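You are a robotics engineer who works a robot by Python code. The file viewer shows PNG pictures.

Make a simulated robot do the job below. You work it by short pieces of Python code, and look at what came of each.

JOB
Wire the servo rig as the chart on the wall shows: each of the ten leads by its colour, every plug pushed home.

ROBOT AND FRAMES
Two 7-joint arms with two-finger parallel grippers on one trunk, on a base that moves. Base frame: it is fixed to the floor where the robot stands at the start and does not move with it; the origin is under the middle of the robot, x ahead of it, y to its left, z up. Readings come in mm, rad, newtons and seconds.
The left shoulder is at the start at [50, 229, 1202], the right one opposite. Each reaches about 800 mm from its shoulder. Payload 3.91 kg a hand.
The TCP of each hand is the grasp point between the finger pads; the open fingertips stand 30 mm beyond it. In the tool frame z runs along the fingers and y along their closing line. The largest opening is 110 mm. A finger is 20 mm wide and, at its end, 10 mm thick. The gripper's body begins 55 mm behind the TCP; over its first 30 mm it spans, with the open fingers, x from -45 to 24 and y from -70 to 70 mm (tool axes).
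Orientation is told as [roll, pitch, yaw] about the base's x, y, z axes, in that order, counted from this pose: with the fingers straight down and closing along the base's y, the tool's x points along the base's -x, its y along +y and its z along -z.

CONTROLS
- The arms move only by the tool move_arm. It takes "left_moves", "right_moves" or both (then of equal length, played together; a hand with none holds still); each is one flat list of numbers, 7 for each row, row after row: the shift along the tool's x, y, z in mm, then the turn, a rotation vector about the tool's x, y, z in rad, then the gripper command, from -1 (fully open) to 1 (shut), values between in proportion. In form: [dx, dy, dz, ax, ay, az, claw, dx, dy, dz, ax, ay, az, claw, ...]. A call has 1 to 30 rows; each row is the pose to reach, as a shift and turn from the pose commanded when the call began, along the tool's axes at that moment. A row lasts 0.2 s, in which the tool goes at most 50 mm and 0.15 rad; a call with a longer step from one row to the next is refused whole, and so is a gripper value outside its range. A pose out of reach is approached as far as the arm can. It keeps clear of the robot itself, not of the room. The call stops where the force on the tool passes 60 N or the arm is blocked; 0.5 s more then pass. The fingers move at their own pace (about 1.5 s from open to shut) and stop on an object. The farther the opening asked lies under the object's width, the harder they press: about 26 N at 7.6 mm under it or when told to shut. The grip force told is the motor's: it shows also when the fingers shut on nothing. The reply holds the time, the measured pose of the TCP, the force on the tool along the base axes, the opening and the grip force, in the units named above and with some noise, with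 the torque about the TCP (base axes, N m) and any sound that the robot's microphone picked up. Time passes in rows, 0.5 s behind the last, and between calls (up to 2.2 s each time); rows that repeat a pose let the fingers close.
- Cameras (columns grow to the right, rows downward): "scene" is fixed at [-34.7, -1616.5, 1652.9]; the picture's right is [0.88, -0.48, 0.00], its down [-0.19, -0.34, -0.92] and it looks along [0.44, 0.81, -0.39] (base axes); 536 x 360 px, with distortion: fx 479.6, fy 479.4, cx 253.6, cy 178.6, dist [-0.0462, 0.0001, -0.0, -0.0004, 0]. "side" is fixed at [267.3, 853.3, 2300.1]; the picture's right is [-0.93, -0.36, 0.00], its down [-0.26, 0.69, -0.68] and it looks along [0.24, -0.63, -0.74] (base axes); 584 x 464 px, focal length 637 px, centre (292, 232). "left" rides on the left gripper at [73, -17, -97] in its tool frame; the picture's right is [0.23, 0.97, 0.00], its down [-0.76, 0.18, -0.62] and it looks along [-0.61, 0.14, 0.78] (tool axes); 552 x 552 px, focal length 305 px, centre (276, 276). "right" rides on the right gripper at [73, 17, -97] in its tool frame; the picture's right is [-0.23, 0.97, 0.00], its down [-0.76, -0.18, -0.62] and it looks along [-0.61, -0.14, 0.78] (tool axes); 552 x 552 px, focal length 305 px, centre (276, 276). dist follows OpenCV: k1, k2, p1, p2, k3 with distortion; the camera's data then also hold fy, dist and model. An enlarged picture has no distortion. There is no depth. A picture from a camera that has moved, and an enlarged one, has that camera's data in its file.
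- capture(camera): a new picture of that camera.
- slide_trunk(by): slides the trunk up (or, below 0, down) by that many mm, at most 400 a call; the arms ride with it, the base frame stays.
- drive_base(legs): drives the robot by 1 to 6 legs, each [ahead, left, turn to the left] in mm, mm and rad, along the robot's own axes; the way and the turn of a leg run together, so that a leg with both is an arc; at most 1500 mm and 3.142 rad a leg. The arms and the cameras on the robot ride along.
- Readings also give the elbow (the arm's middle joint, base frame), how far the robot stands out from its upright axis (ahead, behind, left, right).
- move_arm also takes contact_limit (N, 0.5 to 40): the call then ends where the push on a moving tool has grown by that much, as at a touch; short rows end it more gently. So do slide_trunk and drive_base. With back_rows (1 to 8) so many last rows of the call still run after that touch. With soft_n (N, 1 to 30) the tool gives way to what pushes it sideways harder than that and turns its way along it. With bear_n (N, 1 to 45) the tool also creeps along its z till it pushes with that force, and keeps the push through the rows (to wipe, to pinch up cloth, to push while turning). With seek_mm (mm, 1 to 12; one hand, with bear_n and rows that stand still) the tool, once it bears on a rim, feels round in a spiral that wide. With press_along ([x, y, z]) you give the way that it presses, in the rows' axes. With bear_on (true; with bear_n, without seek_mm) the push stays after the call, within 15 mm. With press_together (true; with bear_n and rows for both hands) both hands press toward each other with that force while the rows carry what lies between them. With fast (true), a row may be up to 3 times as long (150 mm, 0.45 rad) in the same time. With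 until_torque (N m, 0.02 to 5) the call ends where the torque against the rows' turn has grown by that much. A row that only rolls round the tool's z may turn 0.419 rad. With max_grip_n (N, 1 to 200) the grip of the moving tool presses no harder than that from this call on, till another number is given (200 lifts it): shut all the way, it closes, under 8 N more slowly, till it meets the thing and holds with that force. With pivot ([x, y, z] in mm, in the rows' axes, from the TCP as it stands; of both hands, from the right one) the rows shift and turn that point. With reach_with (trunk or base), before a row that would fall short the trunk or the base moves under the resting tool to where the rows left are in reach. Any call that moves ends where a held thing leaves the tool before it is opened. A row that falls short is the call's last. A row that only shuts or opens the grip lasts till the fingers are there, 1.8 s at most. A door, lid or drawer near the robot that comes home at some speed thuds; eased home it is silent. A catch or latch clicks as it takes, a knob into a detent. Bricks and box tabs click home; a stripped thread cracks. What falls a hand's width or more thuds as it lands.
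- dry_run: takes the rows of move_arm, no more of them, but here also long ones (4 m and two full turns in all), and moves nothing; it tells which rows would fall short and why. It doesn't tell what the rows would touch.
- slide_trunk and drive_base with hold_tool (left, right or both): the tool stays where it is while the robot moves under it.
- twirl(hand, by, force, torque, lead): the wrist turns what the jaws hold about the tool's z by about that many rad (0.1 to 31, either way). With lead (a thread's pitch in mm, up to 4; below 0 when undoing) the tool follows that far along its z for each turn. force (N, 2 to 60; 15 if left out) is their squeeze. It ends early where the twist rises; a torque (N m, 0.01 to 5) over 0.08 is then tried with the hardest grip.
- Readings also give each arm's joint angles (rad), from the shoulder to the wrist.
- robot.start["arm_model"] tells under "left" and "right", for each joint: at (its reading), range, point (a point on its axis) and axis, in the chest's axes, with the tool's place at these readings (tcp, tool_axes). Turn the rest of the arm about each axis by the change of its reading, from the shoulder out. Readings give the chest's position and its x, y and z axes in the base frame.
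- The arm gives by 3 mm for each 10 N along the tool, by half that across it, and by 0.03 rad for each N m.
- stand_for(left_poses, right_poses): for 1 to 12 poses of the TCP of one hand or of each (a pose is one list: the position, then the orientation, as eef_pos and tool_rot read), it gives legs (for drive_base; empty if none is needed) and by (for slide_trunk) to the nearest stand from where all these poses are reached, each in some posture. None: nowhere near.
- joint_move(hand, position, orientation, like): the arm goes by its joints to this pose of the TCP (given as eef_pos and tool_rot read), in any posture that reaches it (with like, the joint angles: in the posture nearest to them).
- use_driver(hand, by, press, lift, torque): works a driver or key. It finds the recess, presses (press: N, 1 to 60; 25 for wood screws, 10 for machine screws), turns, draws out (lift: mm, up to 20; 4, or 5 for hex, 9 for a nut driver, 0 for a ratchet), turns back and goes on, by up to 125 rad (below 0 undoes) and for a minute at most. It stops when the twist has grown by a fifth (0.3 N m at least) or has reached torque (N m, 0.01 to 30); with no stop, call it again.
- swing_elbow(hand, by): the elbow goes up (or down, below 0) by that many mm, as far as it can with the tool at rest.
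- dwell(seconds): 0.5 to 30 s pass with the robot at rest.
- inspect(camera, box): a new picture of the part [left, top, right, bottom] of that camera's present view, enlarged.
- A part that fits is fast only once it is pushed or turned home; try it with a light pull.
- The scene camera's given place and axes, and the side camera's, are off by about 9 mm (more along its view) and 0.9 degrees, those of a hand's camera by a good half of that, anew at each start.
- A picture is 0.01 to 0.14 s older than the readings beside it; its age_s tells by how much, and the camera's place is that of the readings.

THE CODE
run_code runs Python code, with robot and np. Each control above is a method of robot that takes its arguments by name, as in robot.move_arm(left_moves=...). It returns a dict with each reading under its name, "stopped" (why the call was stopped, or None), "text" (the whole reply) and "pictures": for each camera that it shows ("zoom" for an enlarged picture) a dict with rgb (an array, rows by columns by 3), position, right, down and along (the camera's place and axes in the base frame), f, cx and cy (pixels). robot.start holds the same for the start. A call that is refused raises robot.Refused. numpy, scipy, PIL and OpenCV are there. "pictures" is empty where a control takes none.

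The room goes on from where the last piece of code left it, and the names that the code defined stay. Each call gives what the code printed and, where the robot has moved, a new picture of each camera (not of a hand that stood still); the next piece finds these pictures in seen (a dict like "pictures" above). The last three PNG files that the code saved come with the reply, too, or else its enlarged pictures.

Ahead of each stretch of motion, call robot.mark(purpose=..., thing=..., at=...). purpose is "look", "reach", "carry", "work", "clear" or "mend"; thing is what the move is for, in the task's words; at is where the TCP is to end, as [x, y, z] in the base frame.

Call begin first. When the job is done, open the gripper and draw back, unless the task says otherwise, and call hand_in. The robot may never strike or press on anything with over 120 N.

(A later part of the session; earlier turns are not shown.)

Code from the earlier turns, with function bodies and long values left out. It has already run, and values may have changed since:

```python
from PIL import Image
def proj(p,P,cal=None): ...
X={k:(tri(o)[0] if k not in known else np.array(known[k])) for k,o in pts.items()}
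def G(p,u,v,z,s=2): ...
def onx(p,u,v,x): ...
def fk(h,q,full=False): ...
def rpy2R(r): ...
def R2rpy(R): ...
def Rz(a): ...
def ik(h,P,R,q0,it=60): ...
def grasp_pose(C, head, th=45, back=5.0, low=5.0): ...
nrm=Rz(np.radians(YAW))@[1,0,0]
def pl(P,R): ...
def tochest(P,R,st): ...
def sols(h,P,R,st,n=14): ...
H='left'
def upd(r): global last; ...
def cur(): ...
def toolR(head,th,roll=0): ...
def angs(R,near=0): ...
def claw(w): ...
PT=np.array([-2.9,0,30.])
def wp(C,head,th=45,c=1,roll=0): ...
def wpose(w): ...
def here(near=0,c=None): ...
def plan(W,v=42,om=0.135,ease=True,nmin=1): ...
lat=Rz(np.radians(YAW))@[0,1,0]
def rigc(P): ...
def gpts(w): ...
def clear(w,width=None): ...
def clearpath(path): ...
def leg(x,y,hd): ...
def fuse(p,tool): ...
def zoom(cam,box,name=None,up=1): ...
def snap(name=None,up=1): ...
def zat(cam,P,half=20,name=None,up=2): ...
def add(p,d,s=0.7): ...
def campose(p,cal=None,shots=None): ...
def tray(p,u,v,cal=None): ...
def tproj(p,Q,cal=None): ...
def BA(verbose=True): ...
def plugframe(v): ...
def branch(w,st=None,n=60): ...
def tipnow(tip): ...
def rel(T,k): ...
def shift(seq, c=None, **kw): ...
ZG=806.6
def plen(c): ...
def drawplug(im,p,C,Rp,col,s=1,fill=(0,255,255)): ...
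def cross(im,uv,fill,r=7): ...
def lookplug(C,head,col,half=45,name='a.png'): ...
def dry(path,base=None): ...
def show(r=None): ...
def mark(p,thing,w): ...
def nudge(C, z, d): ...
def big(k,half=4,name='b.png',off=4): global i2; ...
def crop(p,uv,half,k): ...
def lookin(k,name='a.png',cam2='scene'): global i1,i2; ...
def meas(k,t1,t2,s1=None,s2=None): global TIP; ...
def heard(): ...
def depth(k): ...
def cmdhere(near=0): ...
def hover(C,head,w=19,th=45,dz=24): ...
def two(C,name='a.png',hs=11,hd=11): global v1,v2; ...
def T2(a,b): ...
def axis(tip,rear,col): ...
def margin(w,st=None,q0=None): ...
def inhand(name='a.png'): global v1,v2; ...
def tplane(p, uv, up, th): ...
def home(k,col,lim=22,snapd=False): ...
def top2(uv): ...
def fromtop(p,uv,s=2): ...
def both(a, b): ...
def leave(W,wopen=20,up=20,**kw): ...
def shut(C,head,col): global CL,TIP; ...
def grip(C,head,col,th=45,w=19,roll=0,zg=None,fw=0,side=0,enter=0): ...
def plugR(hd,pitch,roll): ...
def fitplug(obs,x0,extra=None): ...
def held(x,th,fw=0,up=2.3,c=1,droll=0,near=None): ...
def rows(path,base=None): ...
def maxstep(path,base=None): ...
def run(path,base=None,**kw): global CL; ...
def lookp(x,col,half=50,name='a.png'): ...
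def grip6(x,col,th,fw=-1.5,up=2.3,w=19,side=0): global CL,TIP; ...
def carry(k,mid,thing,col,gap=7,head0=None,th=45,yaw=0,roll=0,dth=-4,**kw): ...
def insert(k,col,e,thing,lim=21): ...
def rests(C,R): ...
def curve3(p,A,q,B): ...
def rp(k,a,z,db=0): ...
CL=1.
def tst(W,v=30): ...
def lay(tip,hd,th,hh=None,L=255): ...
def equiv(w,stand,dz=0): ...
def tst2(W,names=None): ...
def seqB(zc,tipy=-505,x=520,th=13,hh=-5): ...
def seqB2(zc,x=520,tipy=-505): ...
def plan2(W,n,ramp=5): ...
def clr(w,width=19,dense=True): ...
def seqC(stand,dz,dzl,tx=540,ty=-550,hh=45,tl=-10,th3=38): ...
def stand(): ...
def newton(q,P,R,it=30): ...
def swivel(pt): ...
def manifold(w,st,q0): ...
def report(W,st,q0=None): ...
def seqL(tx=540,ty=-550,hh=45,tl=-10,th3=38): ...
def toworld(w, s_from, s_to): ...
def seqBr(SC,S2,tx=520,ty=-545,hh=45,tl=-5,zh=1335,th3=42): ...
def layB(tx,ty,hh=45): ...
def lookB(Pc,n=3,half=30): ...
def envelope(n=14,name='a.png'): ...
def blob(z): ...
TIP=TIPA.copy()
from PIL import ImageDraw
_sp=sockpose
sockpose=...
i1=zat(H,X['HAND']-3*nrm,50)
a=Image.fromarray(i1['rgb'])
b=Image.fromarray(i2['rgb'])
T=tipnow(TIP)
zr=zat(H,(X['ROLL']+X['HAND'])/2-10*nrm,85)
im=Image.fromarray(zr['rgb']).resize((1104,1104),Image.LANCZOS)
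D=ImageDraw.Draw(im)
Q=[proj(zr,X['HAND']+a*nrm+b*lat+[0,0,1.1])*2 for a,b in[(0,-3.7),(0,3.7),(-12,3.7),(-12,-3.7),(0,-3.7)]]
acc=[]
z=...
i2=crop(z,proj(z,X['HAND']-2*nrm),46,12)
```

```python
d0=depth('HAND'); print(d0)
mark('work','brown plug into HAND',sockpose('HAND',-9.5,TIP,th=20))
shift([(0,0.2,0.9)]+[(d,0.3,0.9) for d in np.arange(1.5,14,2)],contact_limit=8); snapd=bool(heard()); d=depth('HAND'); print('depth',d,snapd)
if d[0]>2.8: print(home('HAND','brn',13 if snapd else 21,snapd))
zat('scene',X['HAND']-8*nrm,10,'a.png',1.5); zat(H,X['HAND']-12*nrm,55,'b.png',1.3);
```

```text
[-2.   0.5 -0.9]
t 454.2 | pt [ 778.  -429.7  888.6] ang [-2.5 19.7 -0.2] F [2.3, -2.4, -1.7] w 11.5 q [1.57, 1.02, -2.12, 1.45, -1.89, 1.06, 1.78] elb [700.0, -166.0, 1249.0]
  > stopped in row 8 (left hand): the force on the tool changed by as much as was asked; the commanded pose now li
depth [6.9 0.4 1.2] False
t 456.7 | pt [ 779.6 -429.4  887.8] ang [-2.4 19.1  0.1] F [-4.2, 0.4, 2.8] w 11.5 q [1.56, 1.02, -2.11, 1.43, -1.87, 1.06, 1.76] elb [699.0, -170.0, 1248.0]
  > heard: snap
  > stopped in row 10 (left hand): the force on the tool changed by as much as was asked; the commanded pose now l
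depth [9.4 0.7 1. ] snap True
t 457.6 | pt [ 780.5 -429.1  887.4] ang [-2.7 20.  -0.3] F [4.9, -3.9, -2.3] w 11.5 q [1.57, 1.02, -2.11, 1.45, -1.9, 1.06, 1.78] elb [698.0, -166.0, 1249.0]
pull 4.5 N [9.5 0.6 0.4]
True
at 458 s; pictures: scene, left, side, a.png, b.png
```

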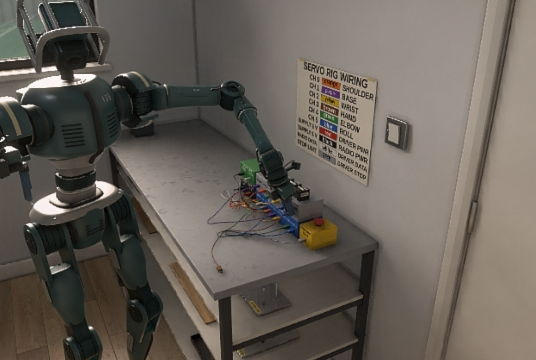

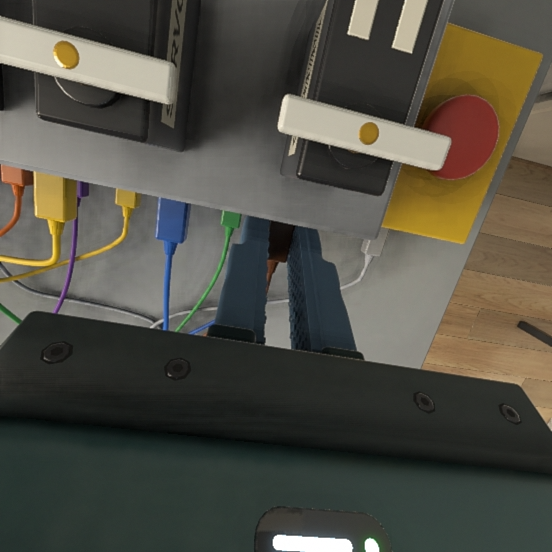

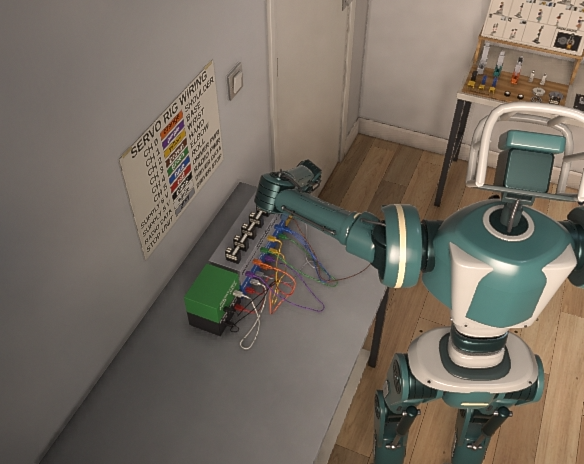

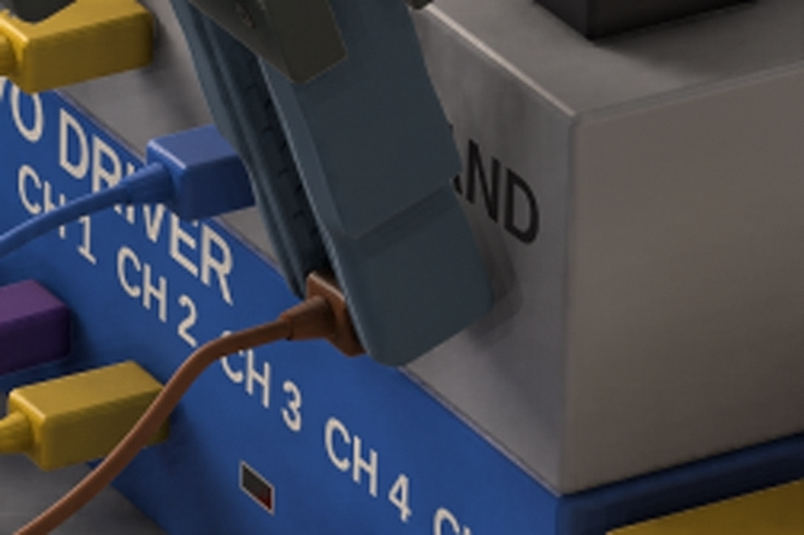

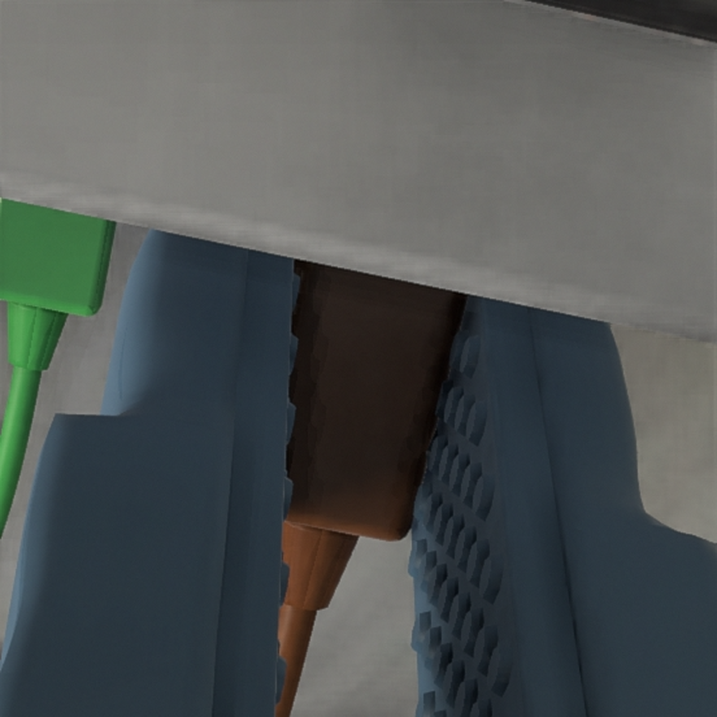

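```python
z=zat('scene',np.array([480,-500,806]),9,'a.png',2); zB=z
```

```text
at 458 s; pictures: a.png
```

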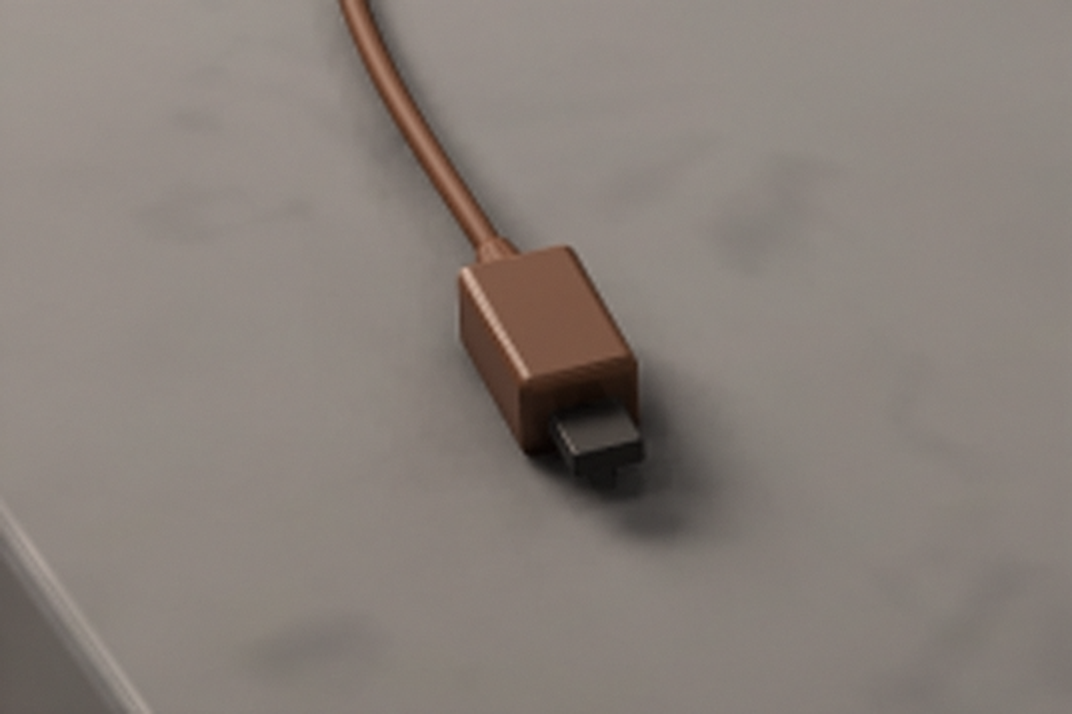

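```python
C,hd=fromtop(zB,[(569,245),(637,358),(523,381),(458,268)],2); o=claw(19)
for th in (45,42,39):
    T_=PT+toolR(0,th).T@[22.5,0,-3]
    W=[wp([755,-432,915],-2,20),wp([680,-465,915],-25,25),wp([560,-497,880],-70,30),hover(C,hd,th=th),wp([C[0],C[1],ZG],hd,th),wp([C[0],C[1],ZG+26],hd,th-4),wp([560,-470,890],-65,30),wp([660,-385,915],-20,35),wp([735,-352,880],-3,th-2),sockpose('CH3',12,T_,db=10,th=th),sockpose('CH3',-9.5,T_,th=th)]
    print(th,tst2(W)[:140])
    report([W[4],W[-1]],stand());
```

```text
centre [ 481.8 -494.5  803.7] heading -97.5 sides [22.2, 12.2, 22.1, 12.0]
45 every row is in reach
[ 482 -494  807  -98   45    0] ok -64..-24 best 0.17 (j5) at -64 [-0.1  0.3 -0.3  1.8 -2.7  0.9 -0.2]
[ 784 -371  826   -2   45    0] ok 1..46 best 0.29 (j3) at 35 [ 1.4  1.  -2.3  1.6 -2.6  1.2  2.4]
42 every row is in reach
[ 482 -494  807  -98   42    0] ok -67..-16 best 0.15 (j5) at -58 [-0.1  0.4 -0.4  1.8 -2.7  0.9 -0.1]
[ 784 -371  826   -2   42    0] ok -3..47 best 0.34 (j5) at 33 [ 1.4  1.  -2.2  1.6 -2.5  1.2  2.4]
39 every row is in reach
[ 482 -494  807  -98   39    0] ok -70..-2 best 0.15 (j5) at -47 [ 0.1  0.6 -0.5  1.8 -2.7  0.9  0.1]
[ 784 -371  826   -2   39    0] ok -11..45 best 0.38 (j5) at 31 [ 1.4  1.  -2.2  1.6 -2.5  1.1  2.3]
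at 458 s; pictures: scene, side
```

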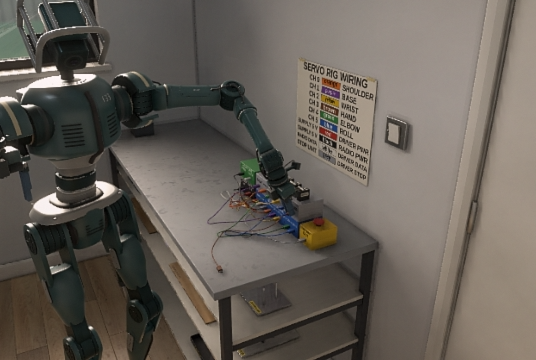

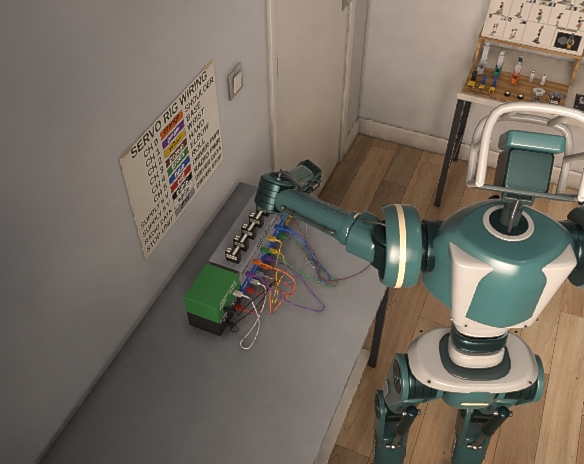

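```python
TH=40; wh=hover(C,hd,th=TH)
path,base=leave([wp([690,-462,918],-22,24,o),wp([570,-495,882],-66,29,o),wh],v=38,om=0.14,up=20)
if dry(path,base):
    mark('reach','last brown plug',wh); run(path,base); z=lookplug(C,hd,'brn')
    zs=zat('scene',np.array([700,-385,850]),32,'b.png',2); zd=zat('side',np.array([700,-385,850]),45,'c.png',1.8)
```

```text
17 rows {'rig': (1.9, 1), 'servos': (18.9, 1), 'stop': (32.1, 1), 'button': (50.2, 1), 'table': (27.5, 16), 'wall': (193.0, 0)} 
 every row is in reach
t 461.6 | pt [ 482.8 -497.1  828.4] ang [-97.2  39.7  -0. ] F [0.0, -0.7, 0.3] w 20.0 q [0.91, 0.92, -1.66, 1.9, -2.85, 0.67, 1.07] elb [675.0, -158.0, 1131.0]
at 462 s; pictures: scene, left, side, a.png, b.png, c.png
```

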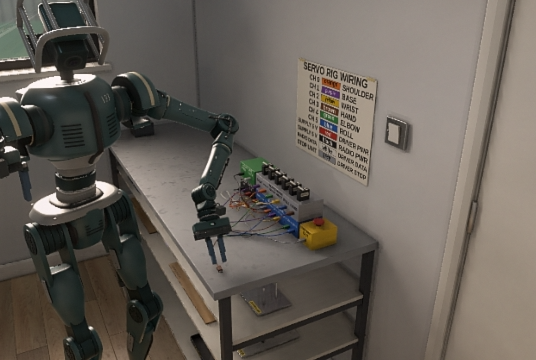

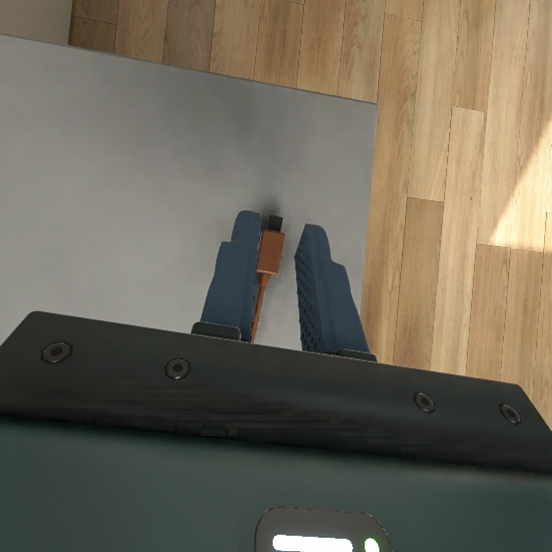

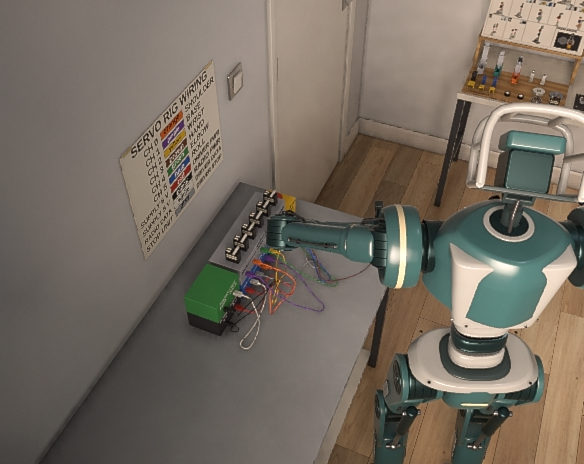

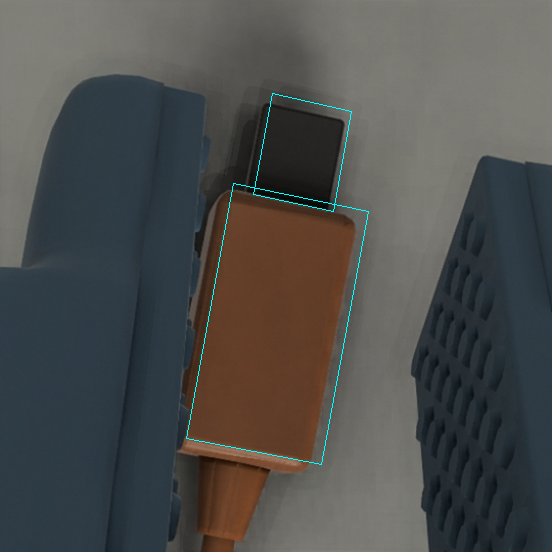

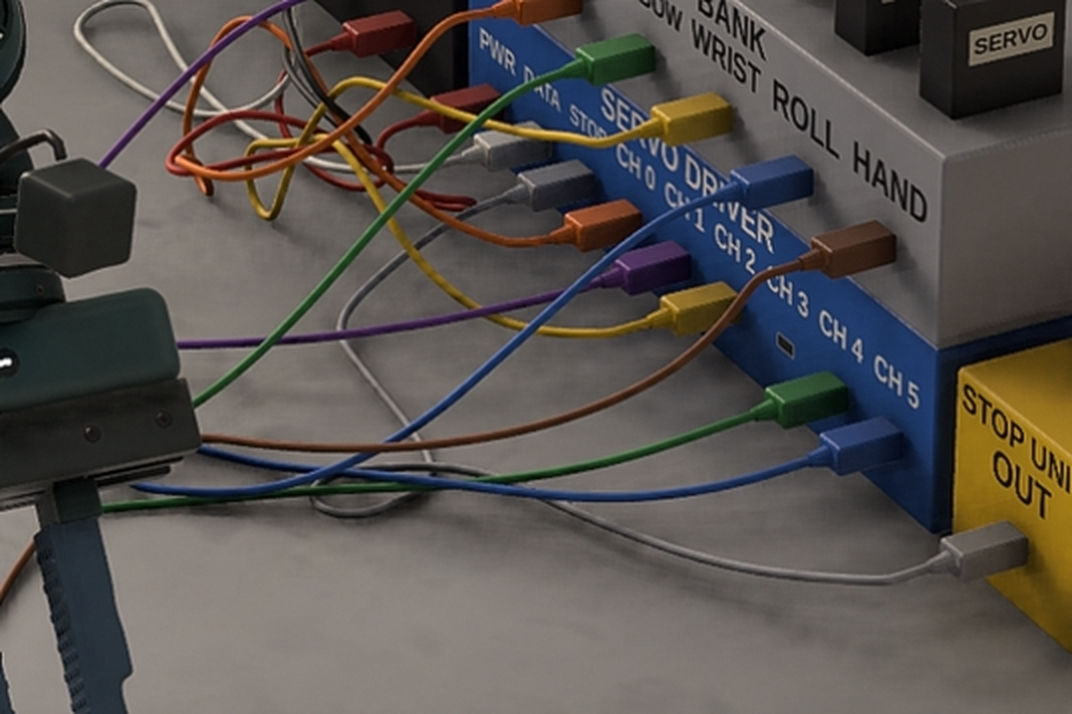

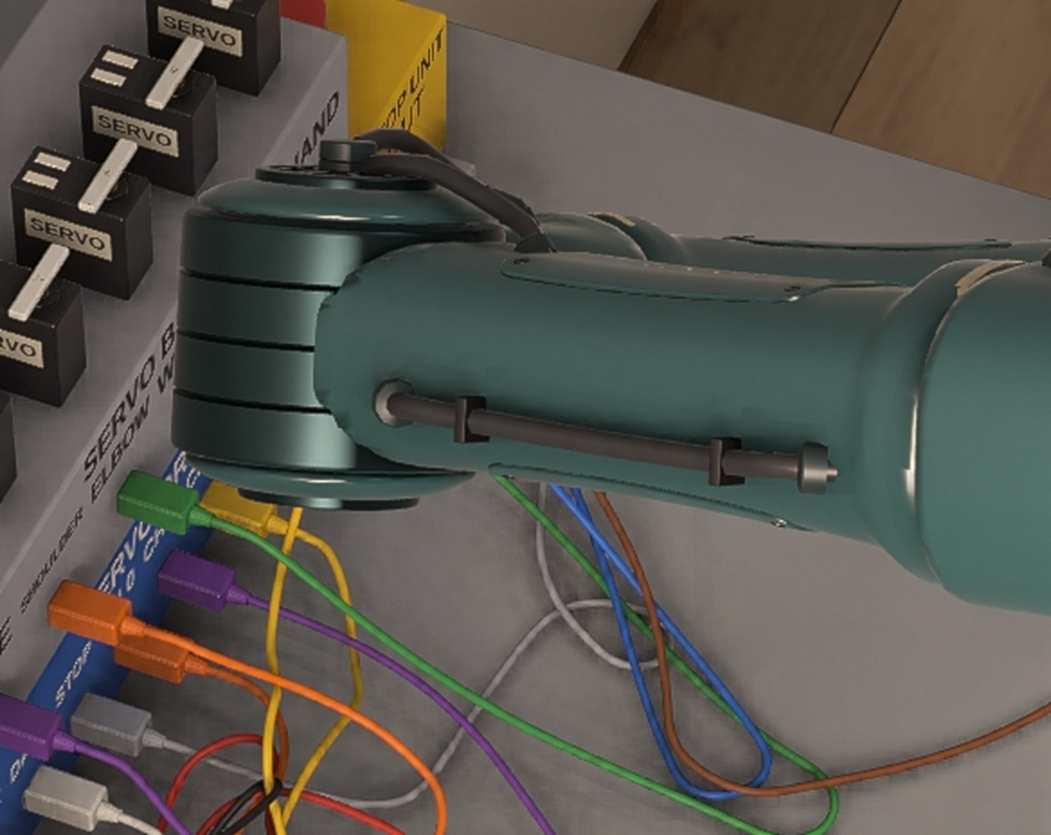

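```python
C=nudge(C,z,np.array([-7,7])); print(C)
def onlat(p,u,v,k,b,s=2):
    a=G(p,u,v,800,s); c=G(p,u,v,900,s); la=(a-X[k])@lat; lc=(c-X[k])@lat; return a+(c-a)*(b-la)/(lc-la)
print(np.array([onlat(zs,u,v,'ROLL',b) for u,v,b in[(700,205,0),(640,240,-1),(560,303,-3),(480,375,-5),(400,437,-7)]]).round(0))
w0=here(hd); w1=wp([C[0],C[1],806.3],hd,TH,CL)
if dry(plan([w0,w1],v=6,ease=False)):
    mark('reach','last brown plug',w1)
    if grip(C,hd,'brn',th=TH,w=None,fw=-0.7,zg=806.3):
        print(toolR(0,TH)@(TIP-PT))
        w0=here(hd); w1=w0.copy(); w1[2]+=26; w1[4]-=4
        w3=sockpose('CH3',8,TIP,th=TH); w2=sockpose('CH3',17,TIP,db=14,dz=6,th=TH)
        W=[w0,w1,wp([555,-455,892],-66,29),wp([645,-372,912],-22,33),wp([715,-350,872],-4,TH-2),w2,w3]
        path=plan(W,v=32,om=0.135); dry(path); print(path[:,:5].round(0)); inhand()
```

```text
[ 482.4 -493.8  803.7]
[[ 760. -379.  886.]
 [ 738. -379.  879.]
 [ 709. -380.  865.]
 [ 680. -380.  849.]
 [ 652. -381.  836.]]
4 rows {'rig': (236.5, 3), 'servos': (249.9, 3), 'stop': (249.4, 0), 'button': (278.1, 0), 'table': (3.2, 3), 'wall': (465.9, 3)} 
 every row is in reach
t 463.0 | pt [ 480.4 -491.3  805.8] ang [-97.3  40.    0.3] F [-0.2, 0.3, 0.9] w 20.0 q [0.63, 0.9, -1.37, 1.85, -2.86, 0.68, 0.89] elb [660.0, -126.0, 1093.0]
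t 463.6 | pt [ 480.  -491.2  805.6] ang [-97.4  39.9   0.3] F [1.2, 0.8, -0.2] w 11.9 q [0.63, 0.9, -1.37, 1.85, -2.86, 0.68, 0.89] elb [660.0, -126.0, 1093.0]
tip from PT [23.2 -0.2 -1. ]
[23.  -0.2 -3. ]
18 rows {'rig': (21.0, 17), 'servos': (38.0, 17), 'stop': (83.2, 17), 'button': (113.2, 17), 'table': (14.8, 0), 'wall': (254.0, 17)} 
 every row is in reach
[[ 480. -491.  818.  -97.   38.]
 [ 482. -490.  842.  -97.   35.]
 [ 499. -483.  863.  -90.   32.]
 [ 517. -475.  875.  -82.   30.]
 [ 535. -466.  884.  -75.   29.]
 [ 553. -456.  891.  -67.   29.]
 [ 569. -444.  897.  -59.   29.]
 [ 583. -430.  902.  -52.   30.]
 [ 597. -414.  906.  -44.   30.]
 [ 611. -398.  909.  -36.   31.]
 [ 627. -383.  911.  -29.   32.]
 [ 647. -371.  912.  -21.   33.]
 [ 670. -361.  903.  -14.   35.]
 [ 695. -353.  886.   -7.   37.]
 [ 721. -350.  867.   -4.   38.]
 [ 744. -352.  845.   -3.   40.]
 [ 761. -359.  829.   -2.   40.]
 [ 766. -370.  826.   -2.   40.]]
at 464 s; pictures: scene, left, side, a.png
```

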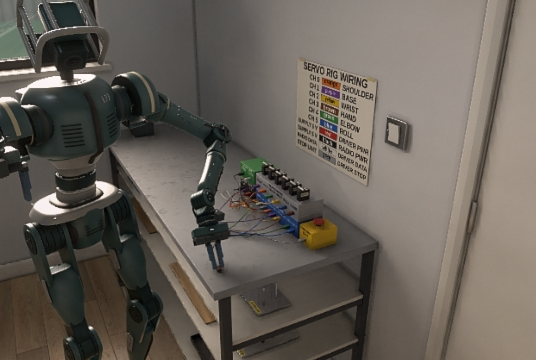

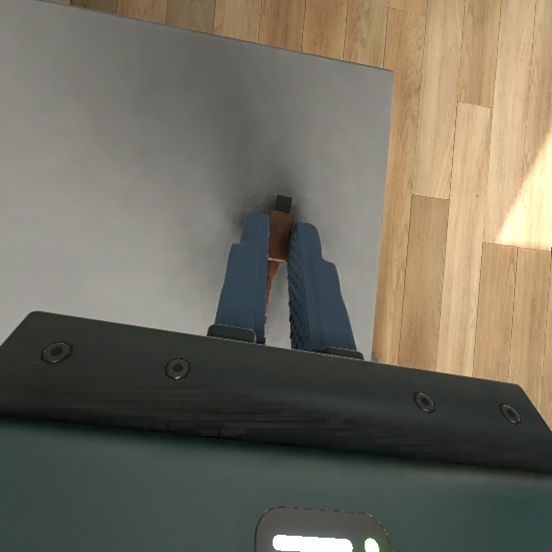

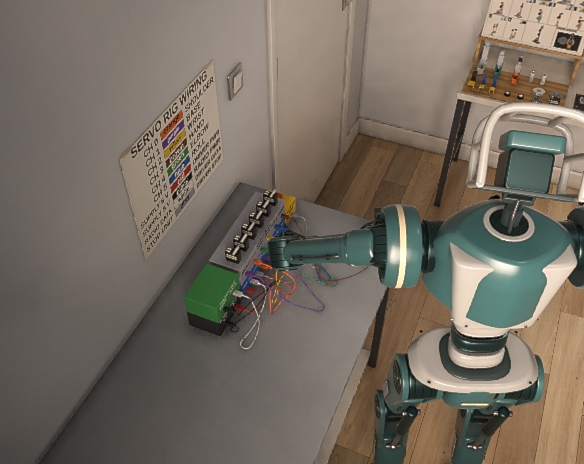

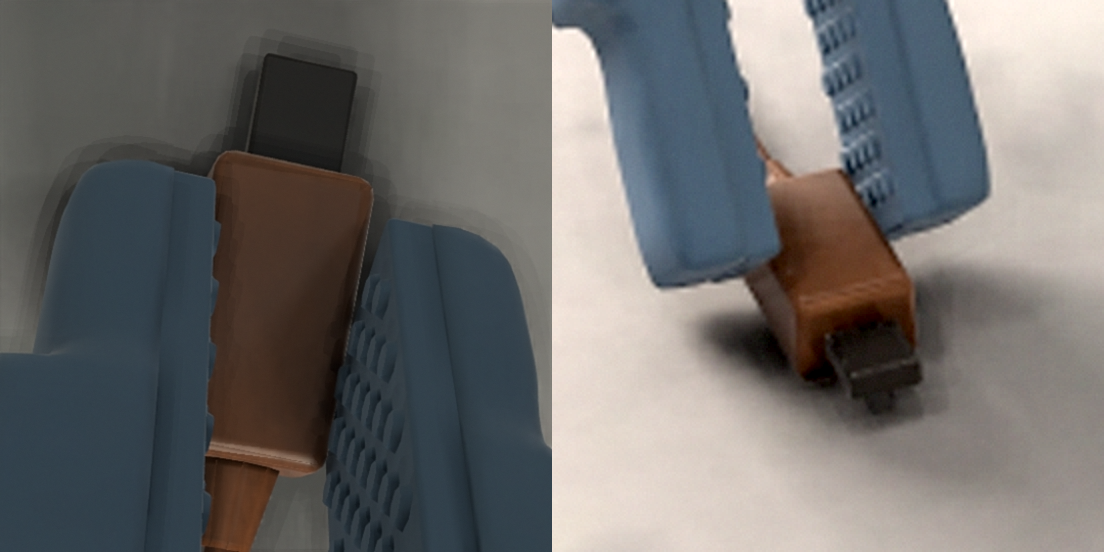

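```python
w2=sockpose('CH3',20,TIP,db=13,dz=10,th=TH); w3=sockpose('CH3',8,TIP,th=TH); w25=sockpose('CH3',13,TIP,db=3,dz=2,th=TH)
W=[w0,w1,wp([555,-455,892],-66,29),wp([645,-372,912],-22,33),wp([712,-350,874],-4,TH-2),w2,w25,w3]
D_=plan(W,v=2,om=0.01,ease=False); D_=np.vstack([W[0],D_])
c=np.r_[0,np.cumsum(np.maximum(np.linalg.norm(np.diff(D_[:,:3],axis=0),axis=1)/32,np.radians(np.linalg.norm(np.diff(D_[:,3:6],axis=0),axis=1))/0.135))]
sp=np.r_[0.4,0.8,np.ones(12),0.8,0.65,0.5,0.4,0.3,0.2]; s=np.cumsum(sp)/sp.sum()*c[-1]; path=np.array([np.interp(s,c,D_[:,j]) for j in range(7)]).T
print(c[-1]/sp.sum(),path[-7:,:3].round(0))
if dry(path):
    mark('carry','brown plug to CH3',sockpose('CH3',-9.5,TIP,th=TH)); run(path); lookin('CH3')
    zs=zat('scene',np.array([720,-385,850]),28,'b.png',1.8)
```

```text
1.008870408238954 [[ 702. -351.  882.]
 [ 722. -350.  866.]
 [ 738. -352.  852.]
 [ 749. -355.  841.]
 [ 757. -360.  833.]
 [ 761. -367.  828.]
 [ 766. -370.  826.]]
20 rows {'rig': (21.0, 19), 'servos': (38.0, 19), 'stop': (83.2, 19), 'button': (113.2, 19), 'table': (15.6, 0), 'wall': (254.0, 19)} 
 every row is in reach
t 468.0 | pt [ 766.5 -372.   825.4] ang [-2.7 39.8  0.2] F [0.2, 0.9, -0.3] w 11.9 q [0.63, 1.04, -1.2, 1.64, -2.76, 1.38, 2.0] elb [680.0, -101.0, 1127.0]
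tip rel socket [-8.4 -1.4 -0.1]
tip px [297.3 300.3] [836.1 290.1] socket px [298.6 177. ] [944.6 246.3]
at 468 s; pictures: scene, left, side, a.png, b.png
```

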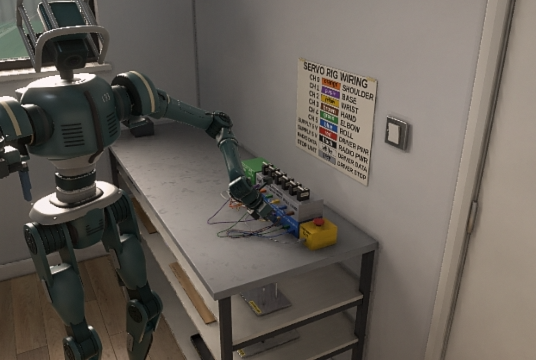

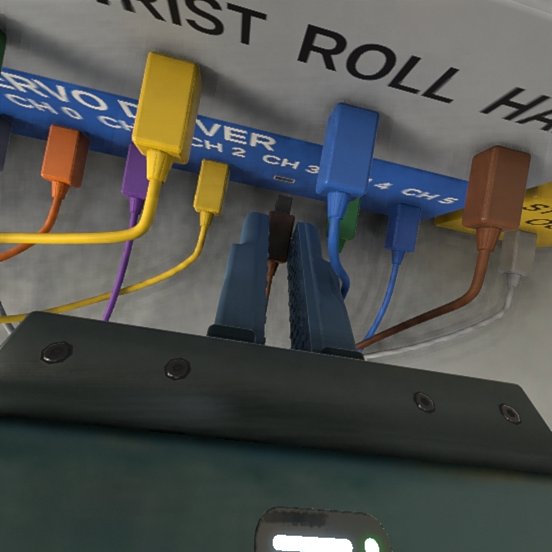

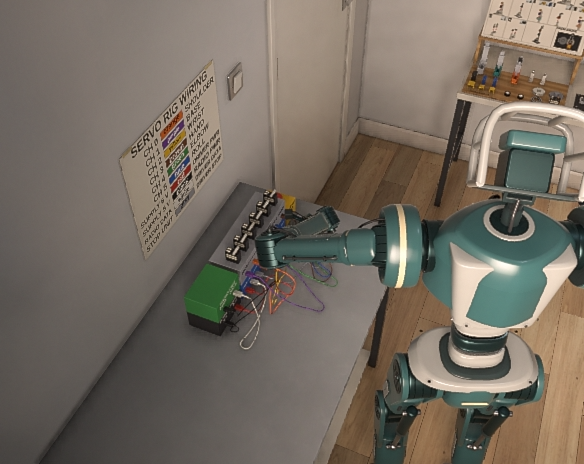

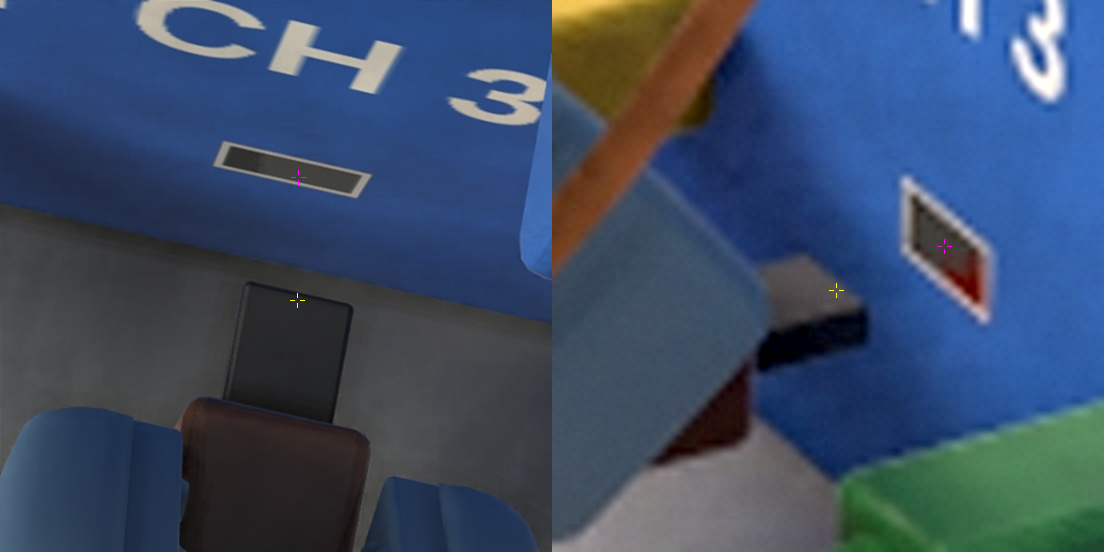

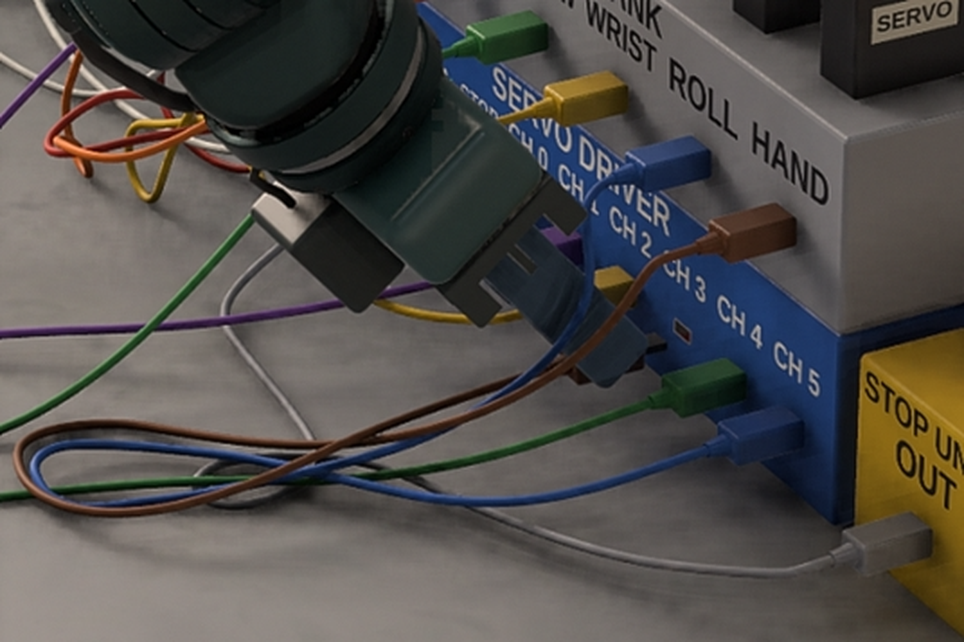

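```python
e=meas('CH3',(298.5,297),(836.5,297),(292.5,170),(947,250))
mark('work','brown plug into CH3',sockpose('CH3',-9.5,TIP,th=TH))
if np.hypot(e[1],e[2])<4:
    a=-e[0]-2.8; shift([(a*0.5,-e[1],-e[2]),(a,-e[1],-e[2])]); lookin('CH3')
```

```text
offset [-8.7 -1.9 -0. ] [0.2, 0.2] [0.1, 0.1] socket dev [ 0.5  0.5 -0.6] tip from PT [22.9 -0.7 -0.9] was [23.2 -0.2 -1. ]
t 468.7 | pt [ 773.8 -369.9  825.6] ang [-2.8 39.7  0.2] F [0.3, -1.0, -1.5] w 11.9 q [0.63, 1.06, -1.19, 1.63, -2.75, 1.36, 1.98] elb [681.0, -96.0, 1126.0]
tip rel socket [-1.3  0.6  0.2]
tip px [289.3 196.8] [920.9 244.8] socket px [300.1 180.5] [944.6 246.3]
at 469 s; pictures: scene, left, side, a.png
```

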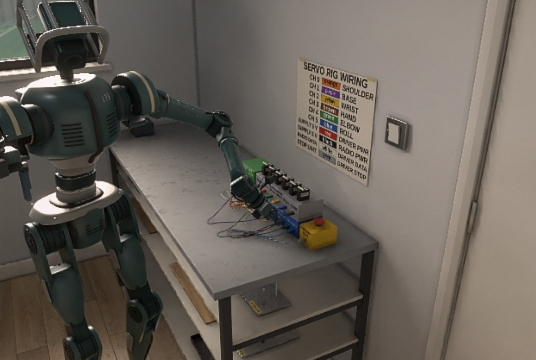

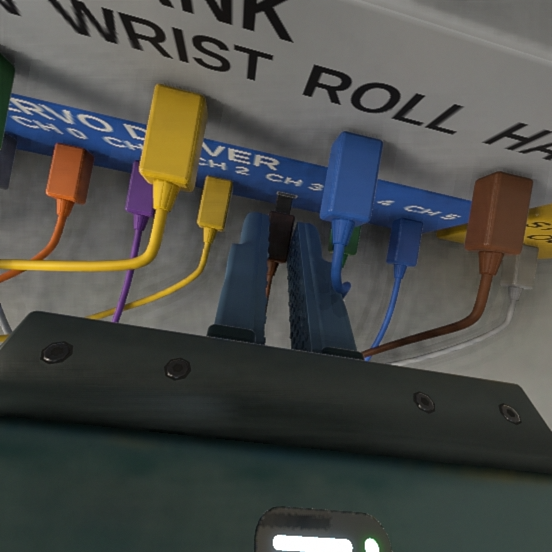

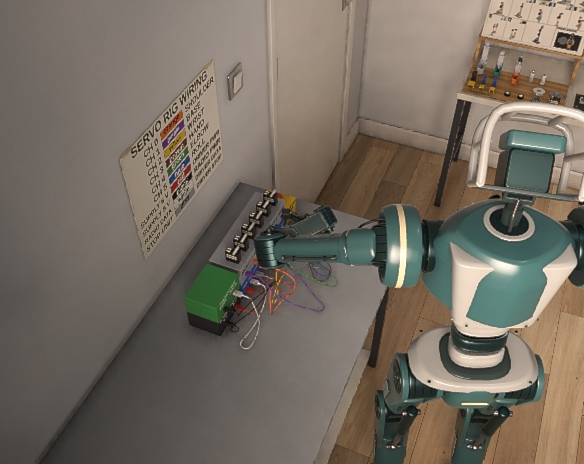

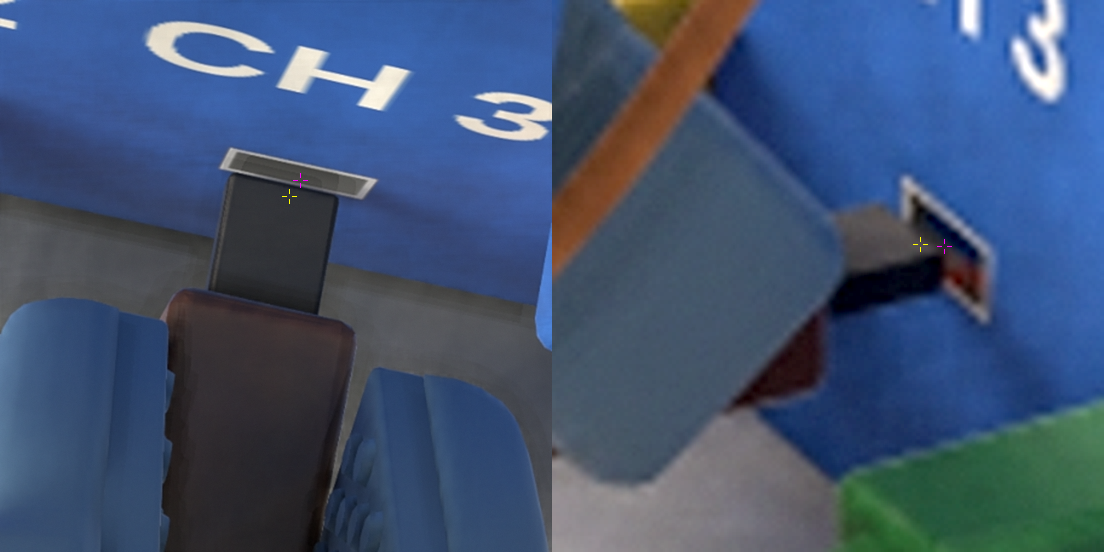

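```python
e=meas('CH3',(283,188.5),(913.5,244),(299,174),(947,250))
e[1]*=0.7; e[2]*=0.3
sockpose=lambda k,gap,tip,**kw:_sp(k,gap,tip,**{'th':TH,**kw})
try: print(insert('CH3','brn',e,'brown plug into CH3'))
finally: sockpose=_sp
zat(H,X['CH3']-10*nrm,45,'a.png',1); zat('scene',X['CH3']-30*nrm+[0,0,25],20,'b.png',1.8);
```

```text
offset [-1.5  1.   0.4] [0.3, 0.3] [0.1, 0.1] socket dev [ 0.4  0.2 -0.4] tip from PT [22.6 -0.2 -0.7] was [22.9 -0.7 -0.9]
t 470.7 | pt [ 778.4 -370.5  825.8] ang [-2.6 39.6  0.4] F [-0.3, 1.5, 3.1] w 11.9 q [0.63, 1.05, -1.18, 1.6, -2.74, 1.35, 1.96] elb [681.0, -98.0, 1129.0]
  > stopped in row 7 (left hand): the force on the tool changed by as much as was asked; the commanded pose now li
depth [ 3.6 -0.2 -0. ]
t 473.2 | pt [ 783.6 -371.   825.3] ang [-2.8 39.  -0.2] F [-3.8, 1.7, 2.7] w 11.9 q [0.63, 1.06, -1.18, 1.6, -2.73, 1.32, 1.95] elb [681.0, -96.0, 1131.0]
  > heard: snap
  > stopped in row 10 (left hand): the force on the tool changed by as much as was asked; the commanded pose now l
depth [ 8.9 -0.  -0.2] snap True
t 473.8 | pt [ 783.6 -371.2  825.2] ang [-2.3 40.   0.1] F [3.9, 0.5, -0.1] w 11.9 q [0.63, 1.05, -1.18, 1.6, -2.75, 1.35, 1.97] elb [678.0, -101.0, 1130.0]
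pull 3.3 N [8.5 0.5 0.4]
True
at 474 s; pictures: scene, left, side, a.png, b.png
```

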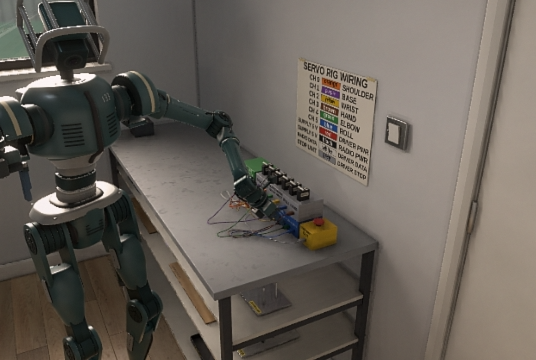

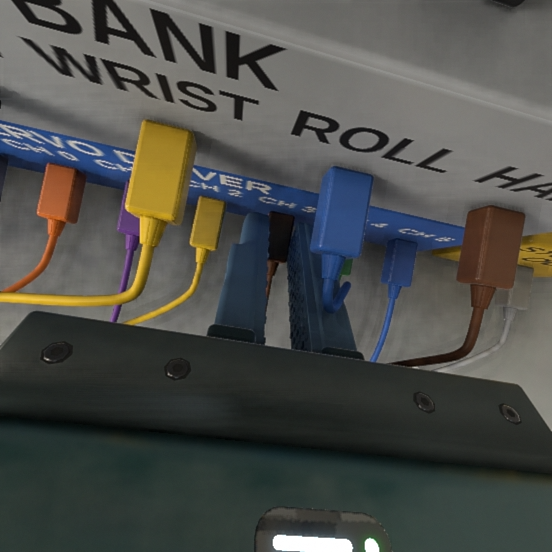

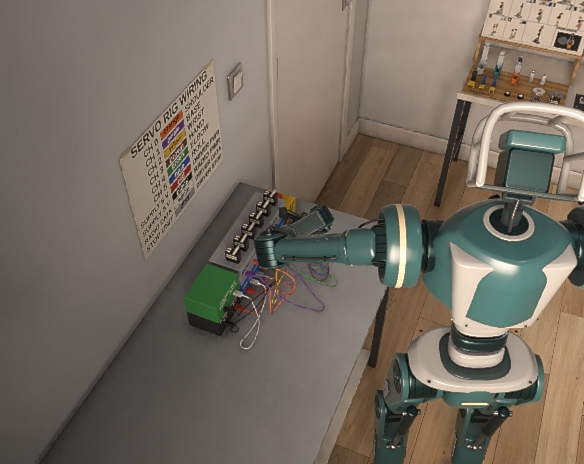

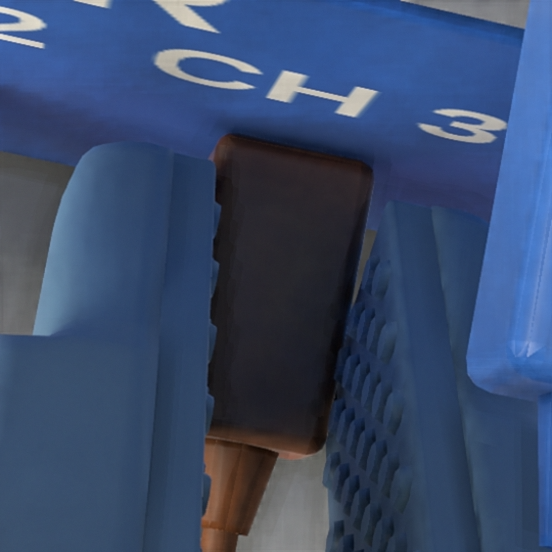

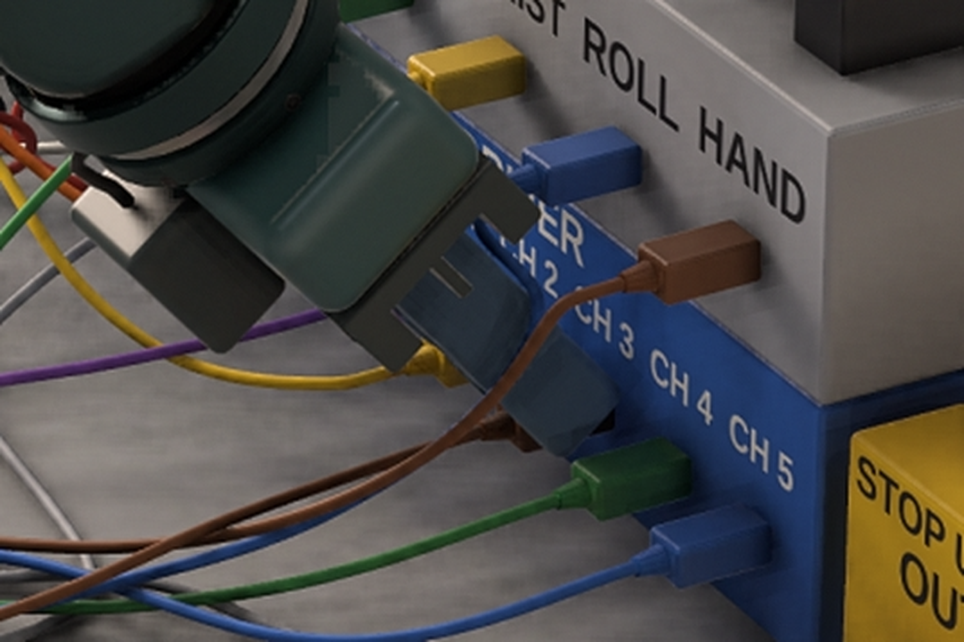

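```python
o=claw(18); wE=wp([548,-420,1010],-12,27,-1)
wc=here(0)
Wx=[wp([742,-362,868],-2.5,TH,o),wp([705,-354,915],-3,38,o),wp([640,-375,975],-6,33,claw(50)),wE]
path,base=leave(Wx,wopen=18,up=14,v=30,om=0.12); print(path[:,[0,1,2,6]].round(1))
if dry(path,base):
    mark('clear','servo rig',wE); run(np.vstack([path,path[-1:]]),base)
    za=zat('scene',np.array([780,-400,860]),30,'a.png',2); zb=zat('scene',np.array([790,-160,860]),26,'b.png',2); zc=zat('side',np.array([770,-250,860]),62,'c.png',2)
```

```text
[[ 783.6 -371.2  825.2    1. ]
 [ 783.6 -371.2  825.2    0.7]
 [ 776.5 -371.   833.7    0.7]
 [ 761.1 -368.5  849.6    0.7]
 [ 741.6 -361.9  868.4    0.7]
 [ 724.6 -357.1  890.1    0.7]
 [ 707.6 -354.1  912.1    0.7]
 [ 688.8 -356.3  932.7    0.6]
 [ 669.6 -362.8  952.2    0.4]
 [ 648.9 -371.5  969.4    0.2]
 [ 625.6 -380.8  982.8   -0.1]
 [ 601.8 -391.7  994.1   -0.3]
 [ 577.6 -403.9 1003.1   -0.6]
 [ 557.9 -414.5 1008.2   -0.9]
 [ 548.  -420.  1010.    -1. ]]
15 rows {'rig': (3.5, 1), 'servos': (20.5, 1), 'stop': (75.4, 0), 'button': (99.2, 0), 'table': (22.1, 1), 'wall': (236.5, 1)} 
 every row is in reach
t 477.4 | pt [ 543.3 -418.5 1009.9] ang [-12.1  27.   -0.3] F [-1.1, 0.3, 0.1] w 109.8 q [1.22, 0.86, -1.36, 2.18, -2.17, 1.95, 2.21] elb [680.0, -204.0, 1189.0]
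at 477 s; pictures: scene, left, side, a.png, b.png, c.png
```

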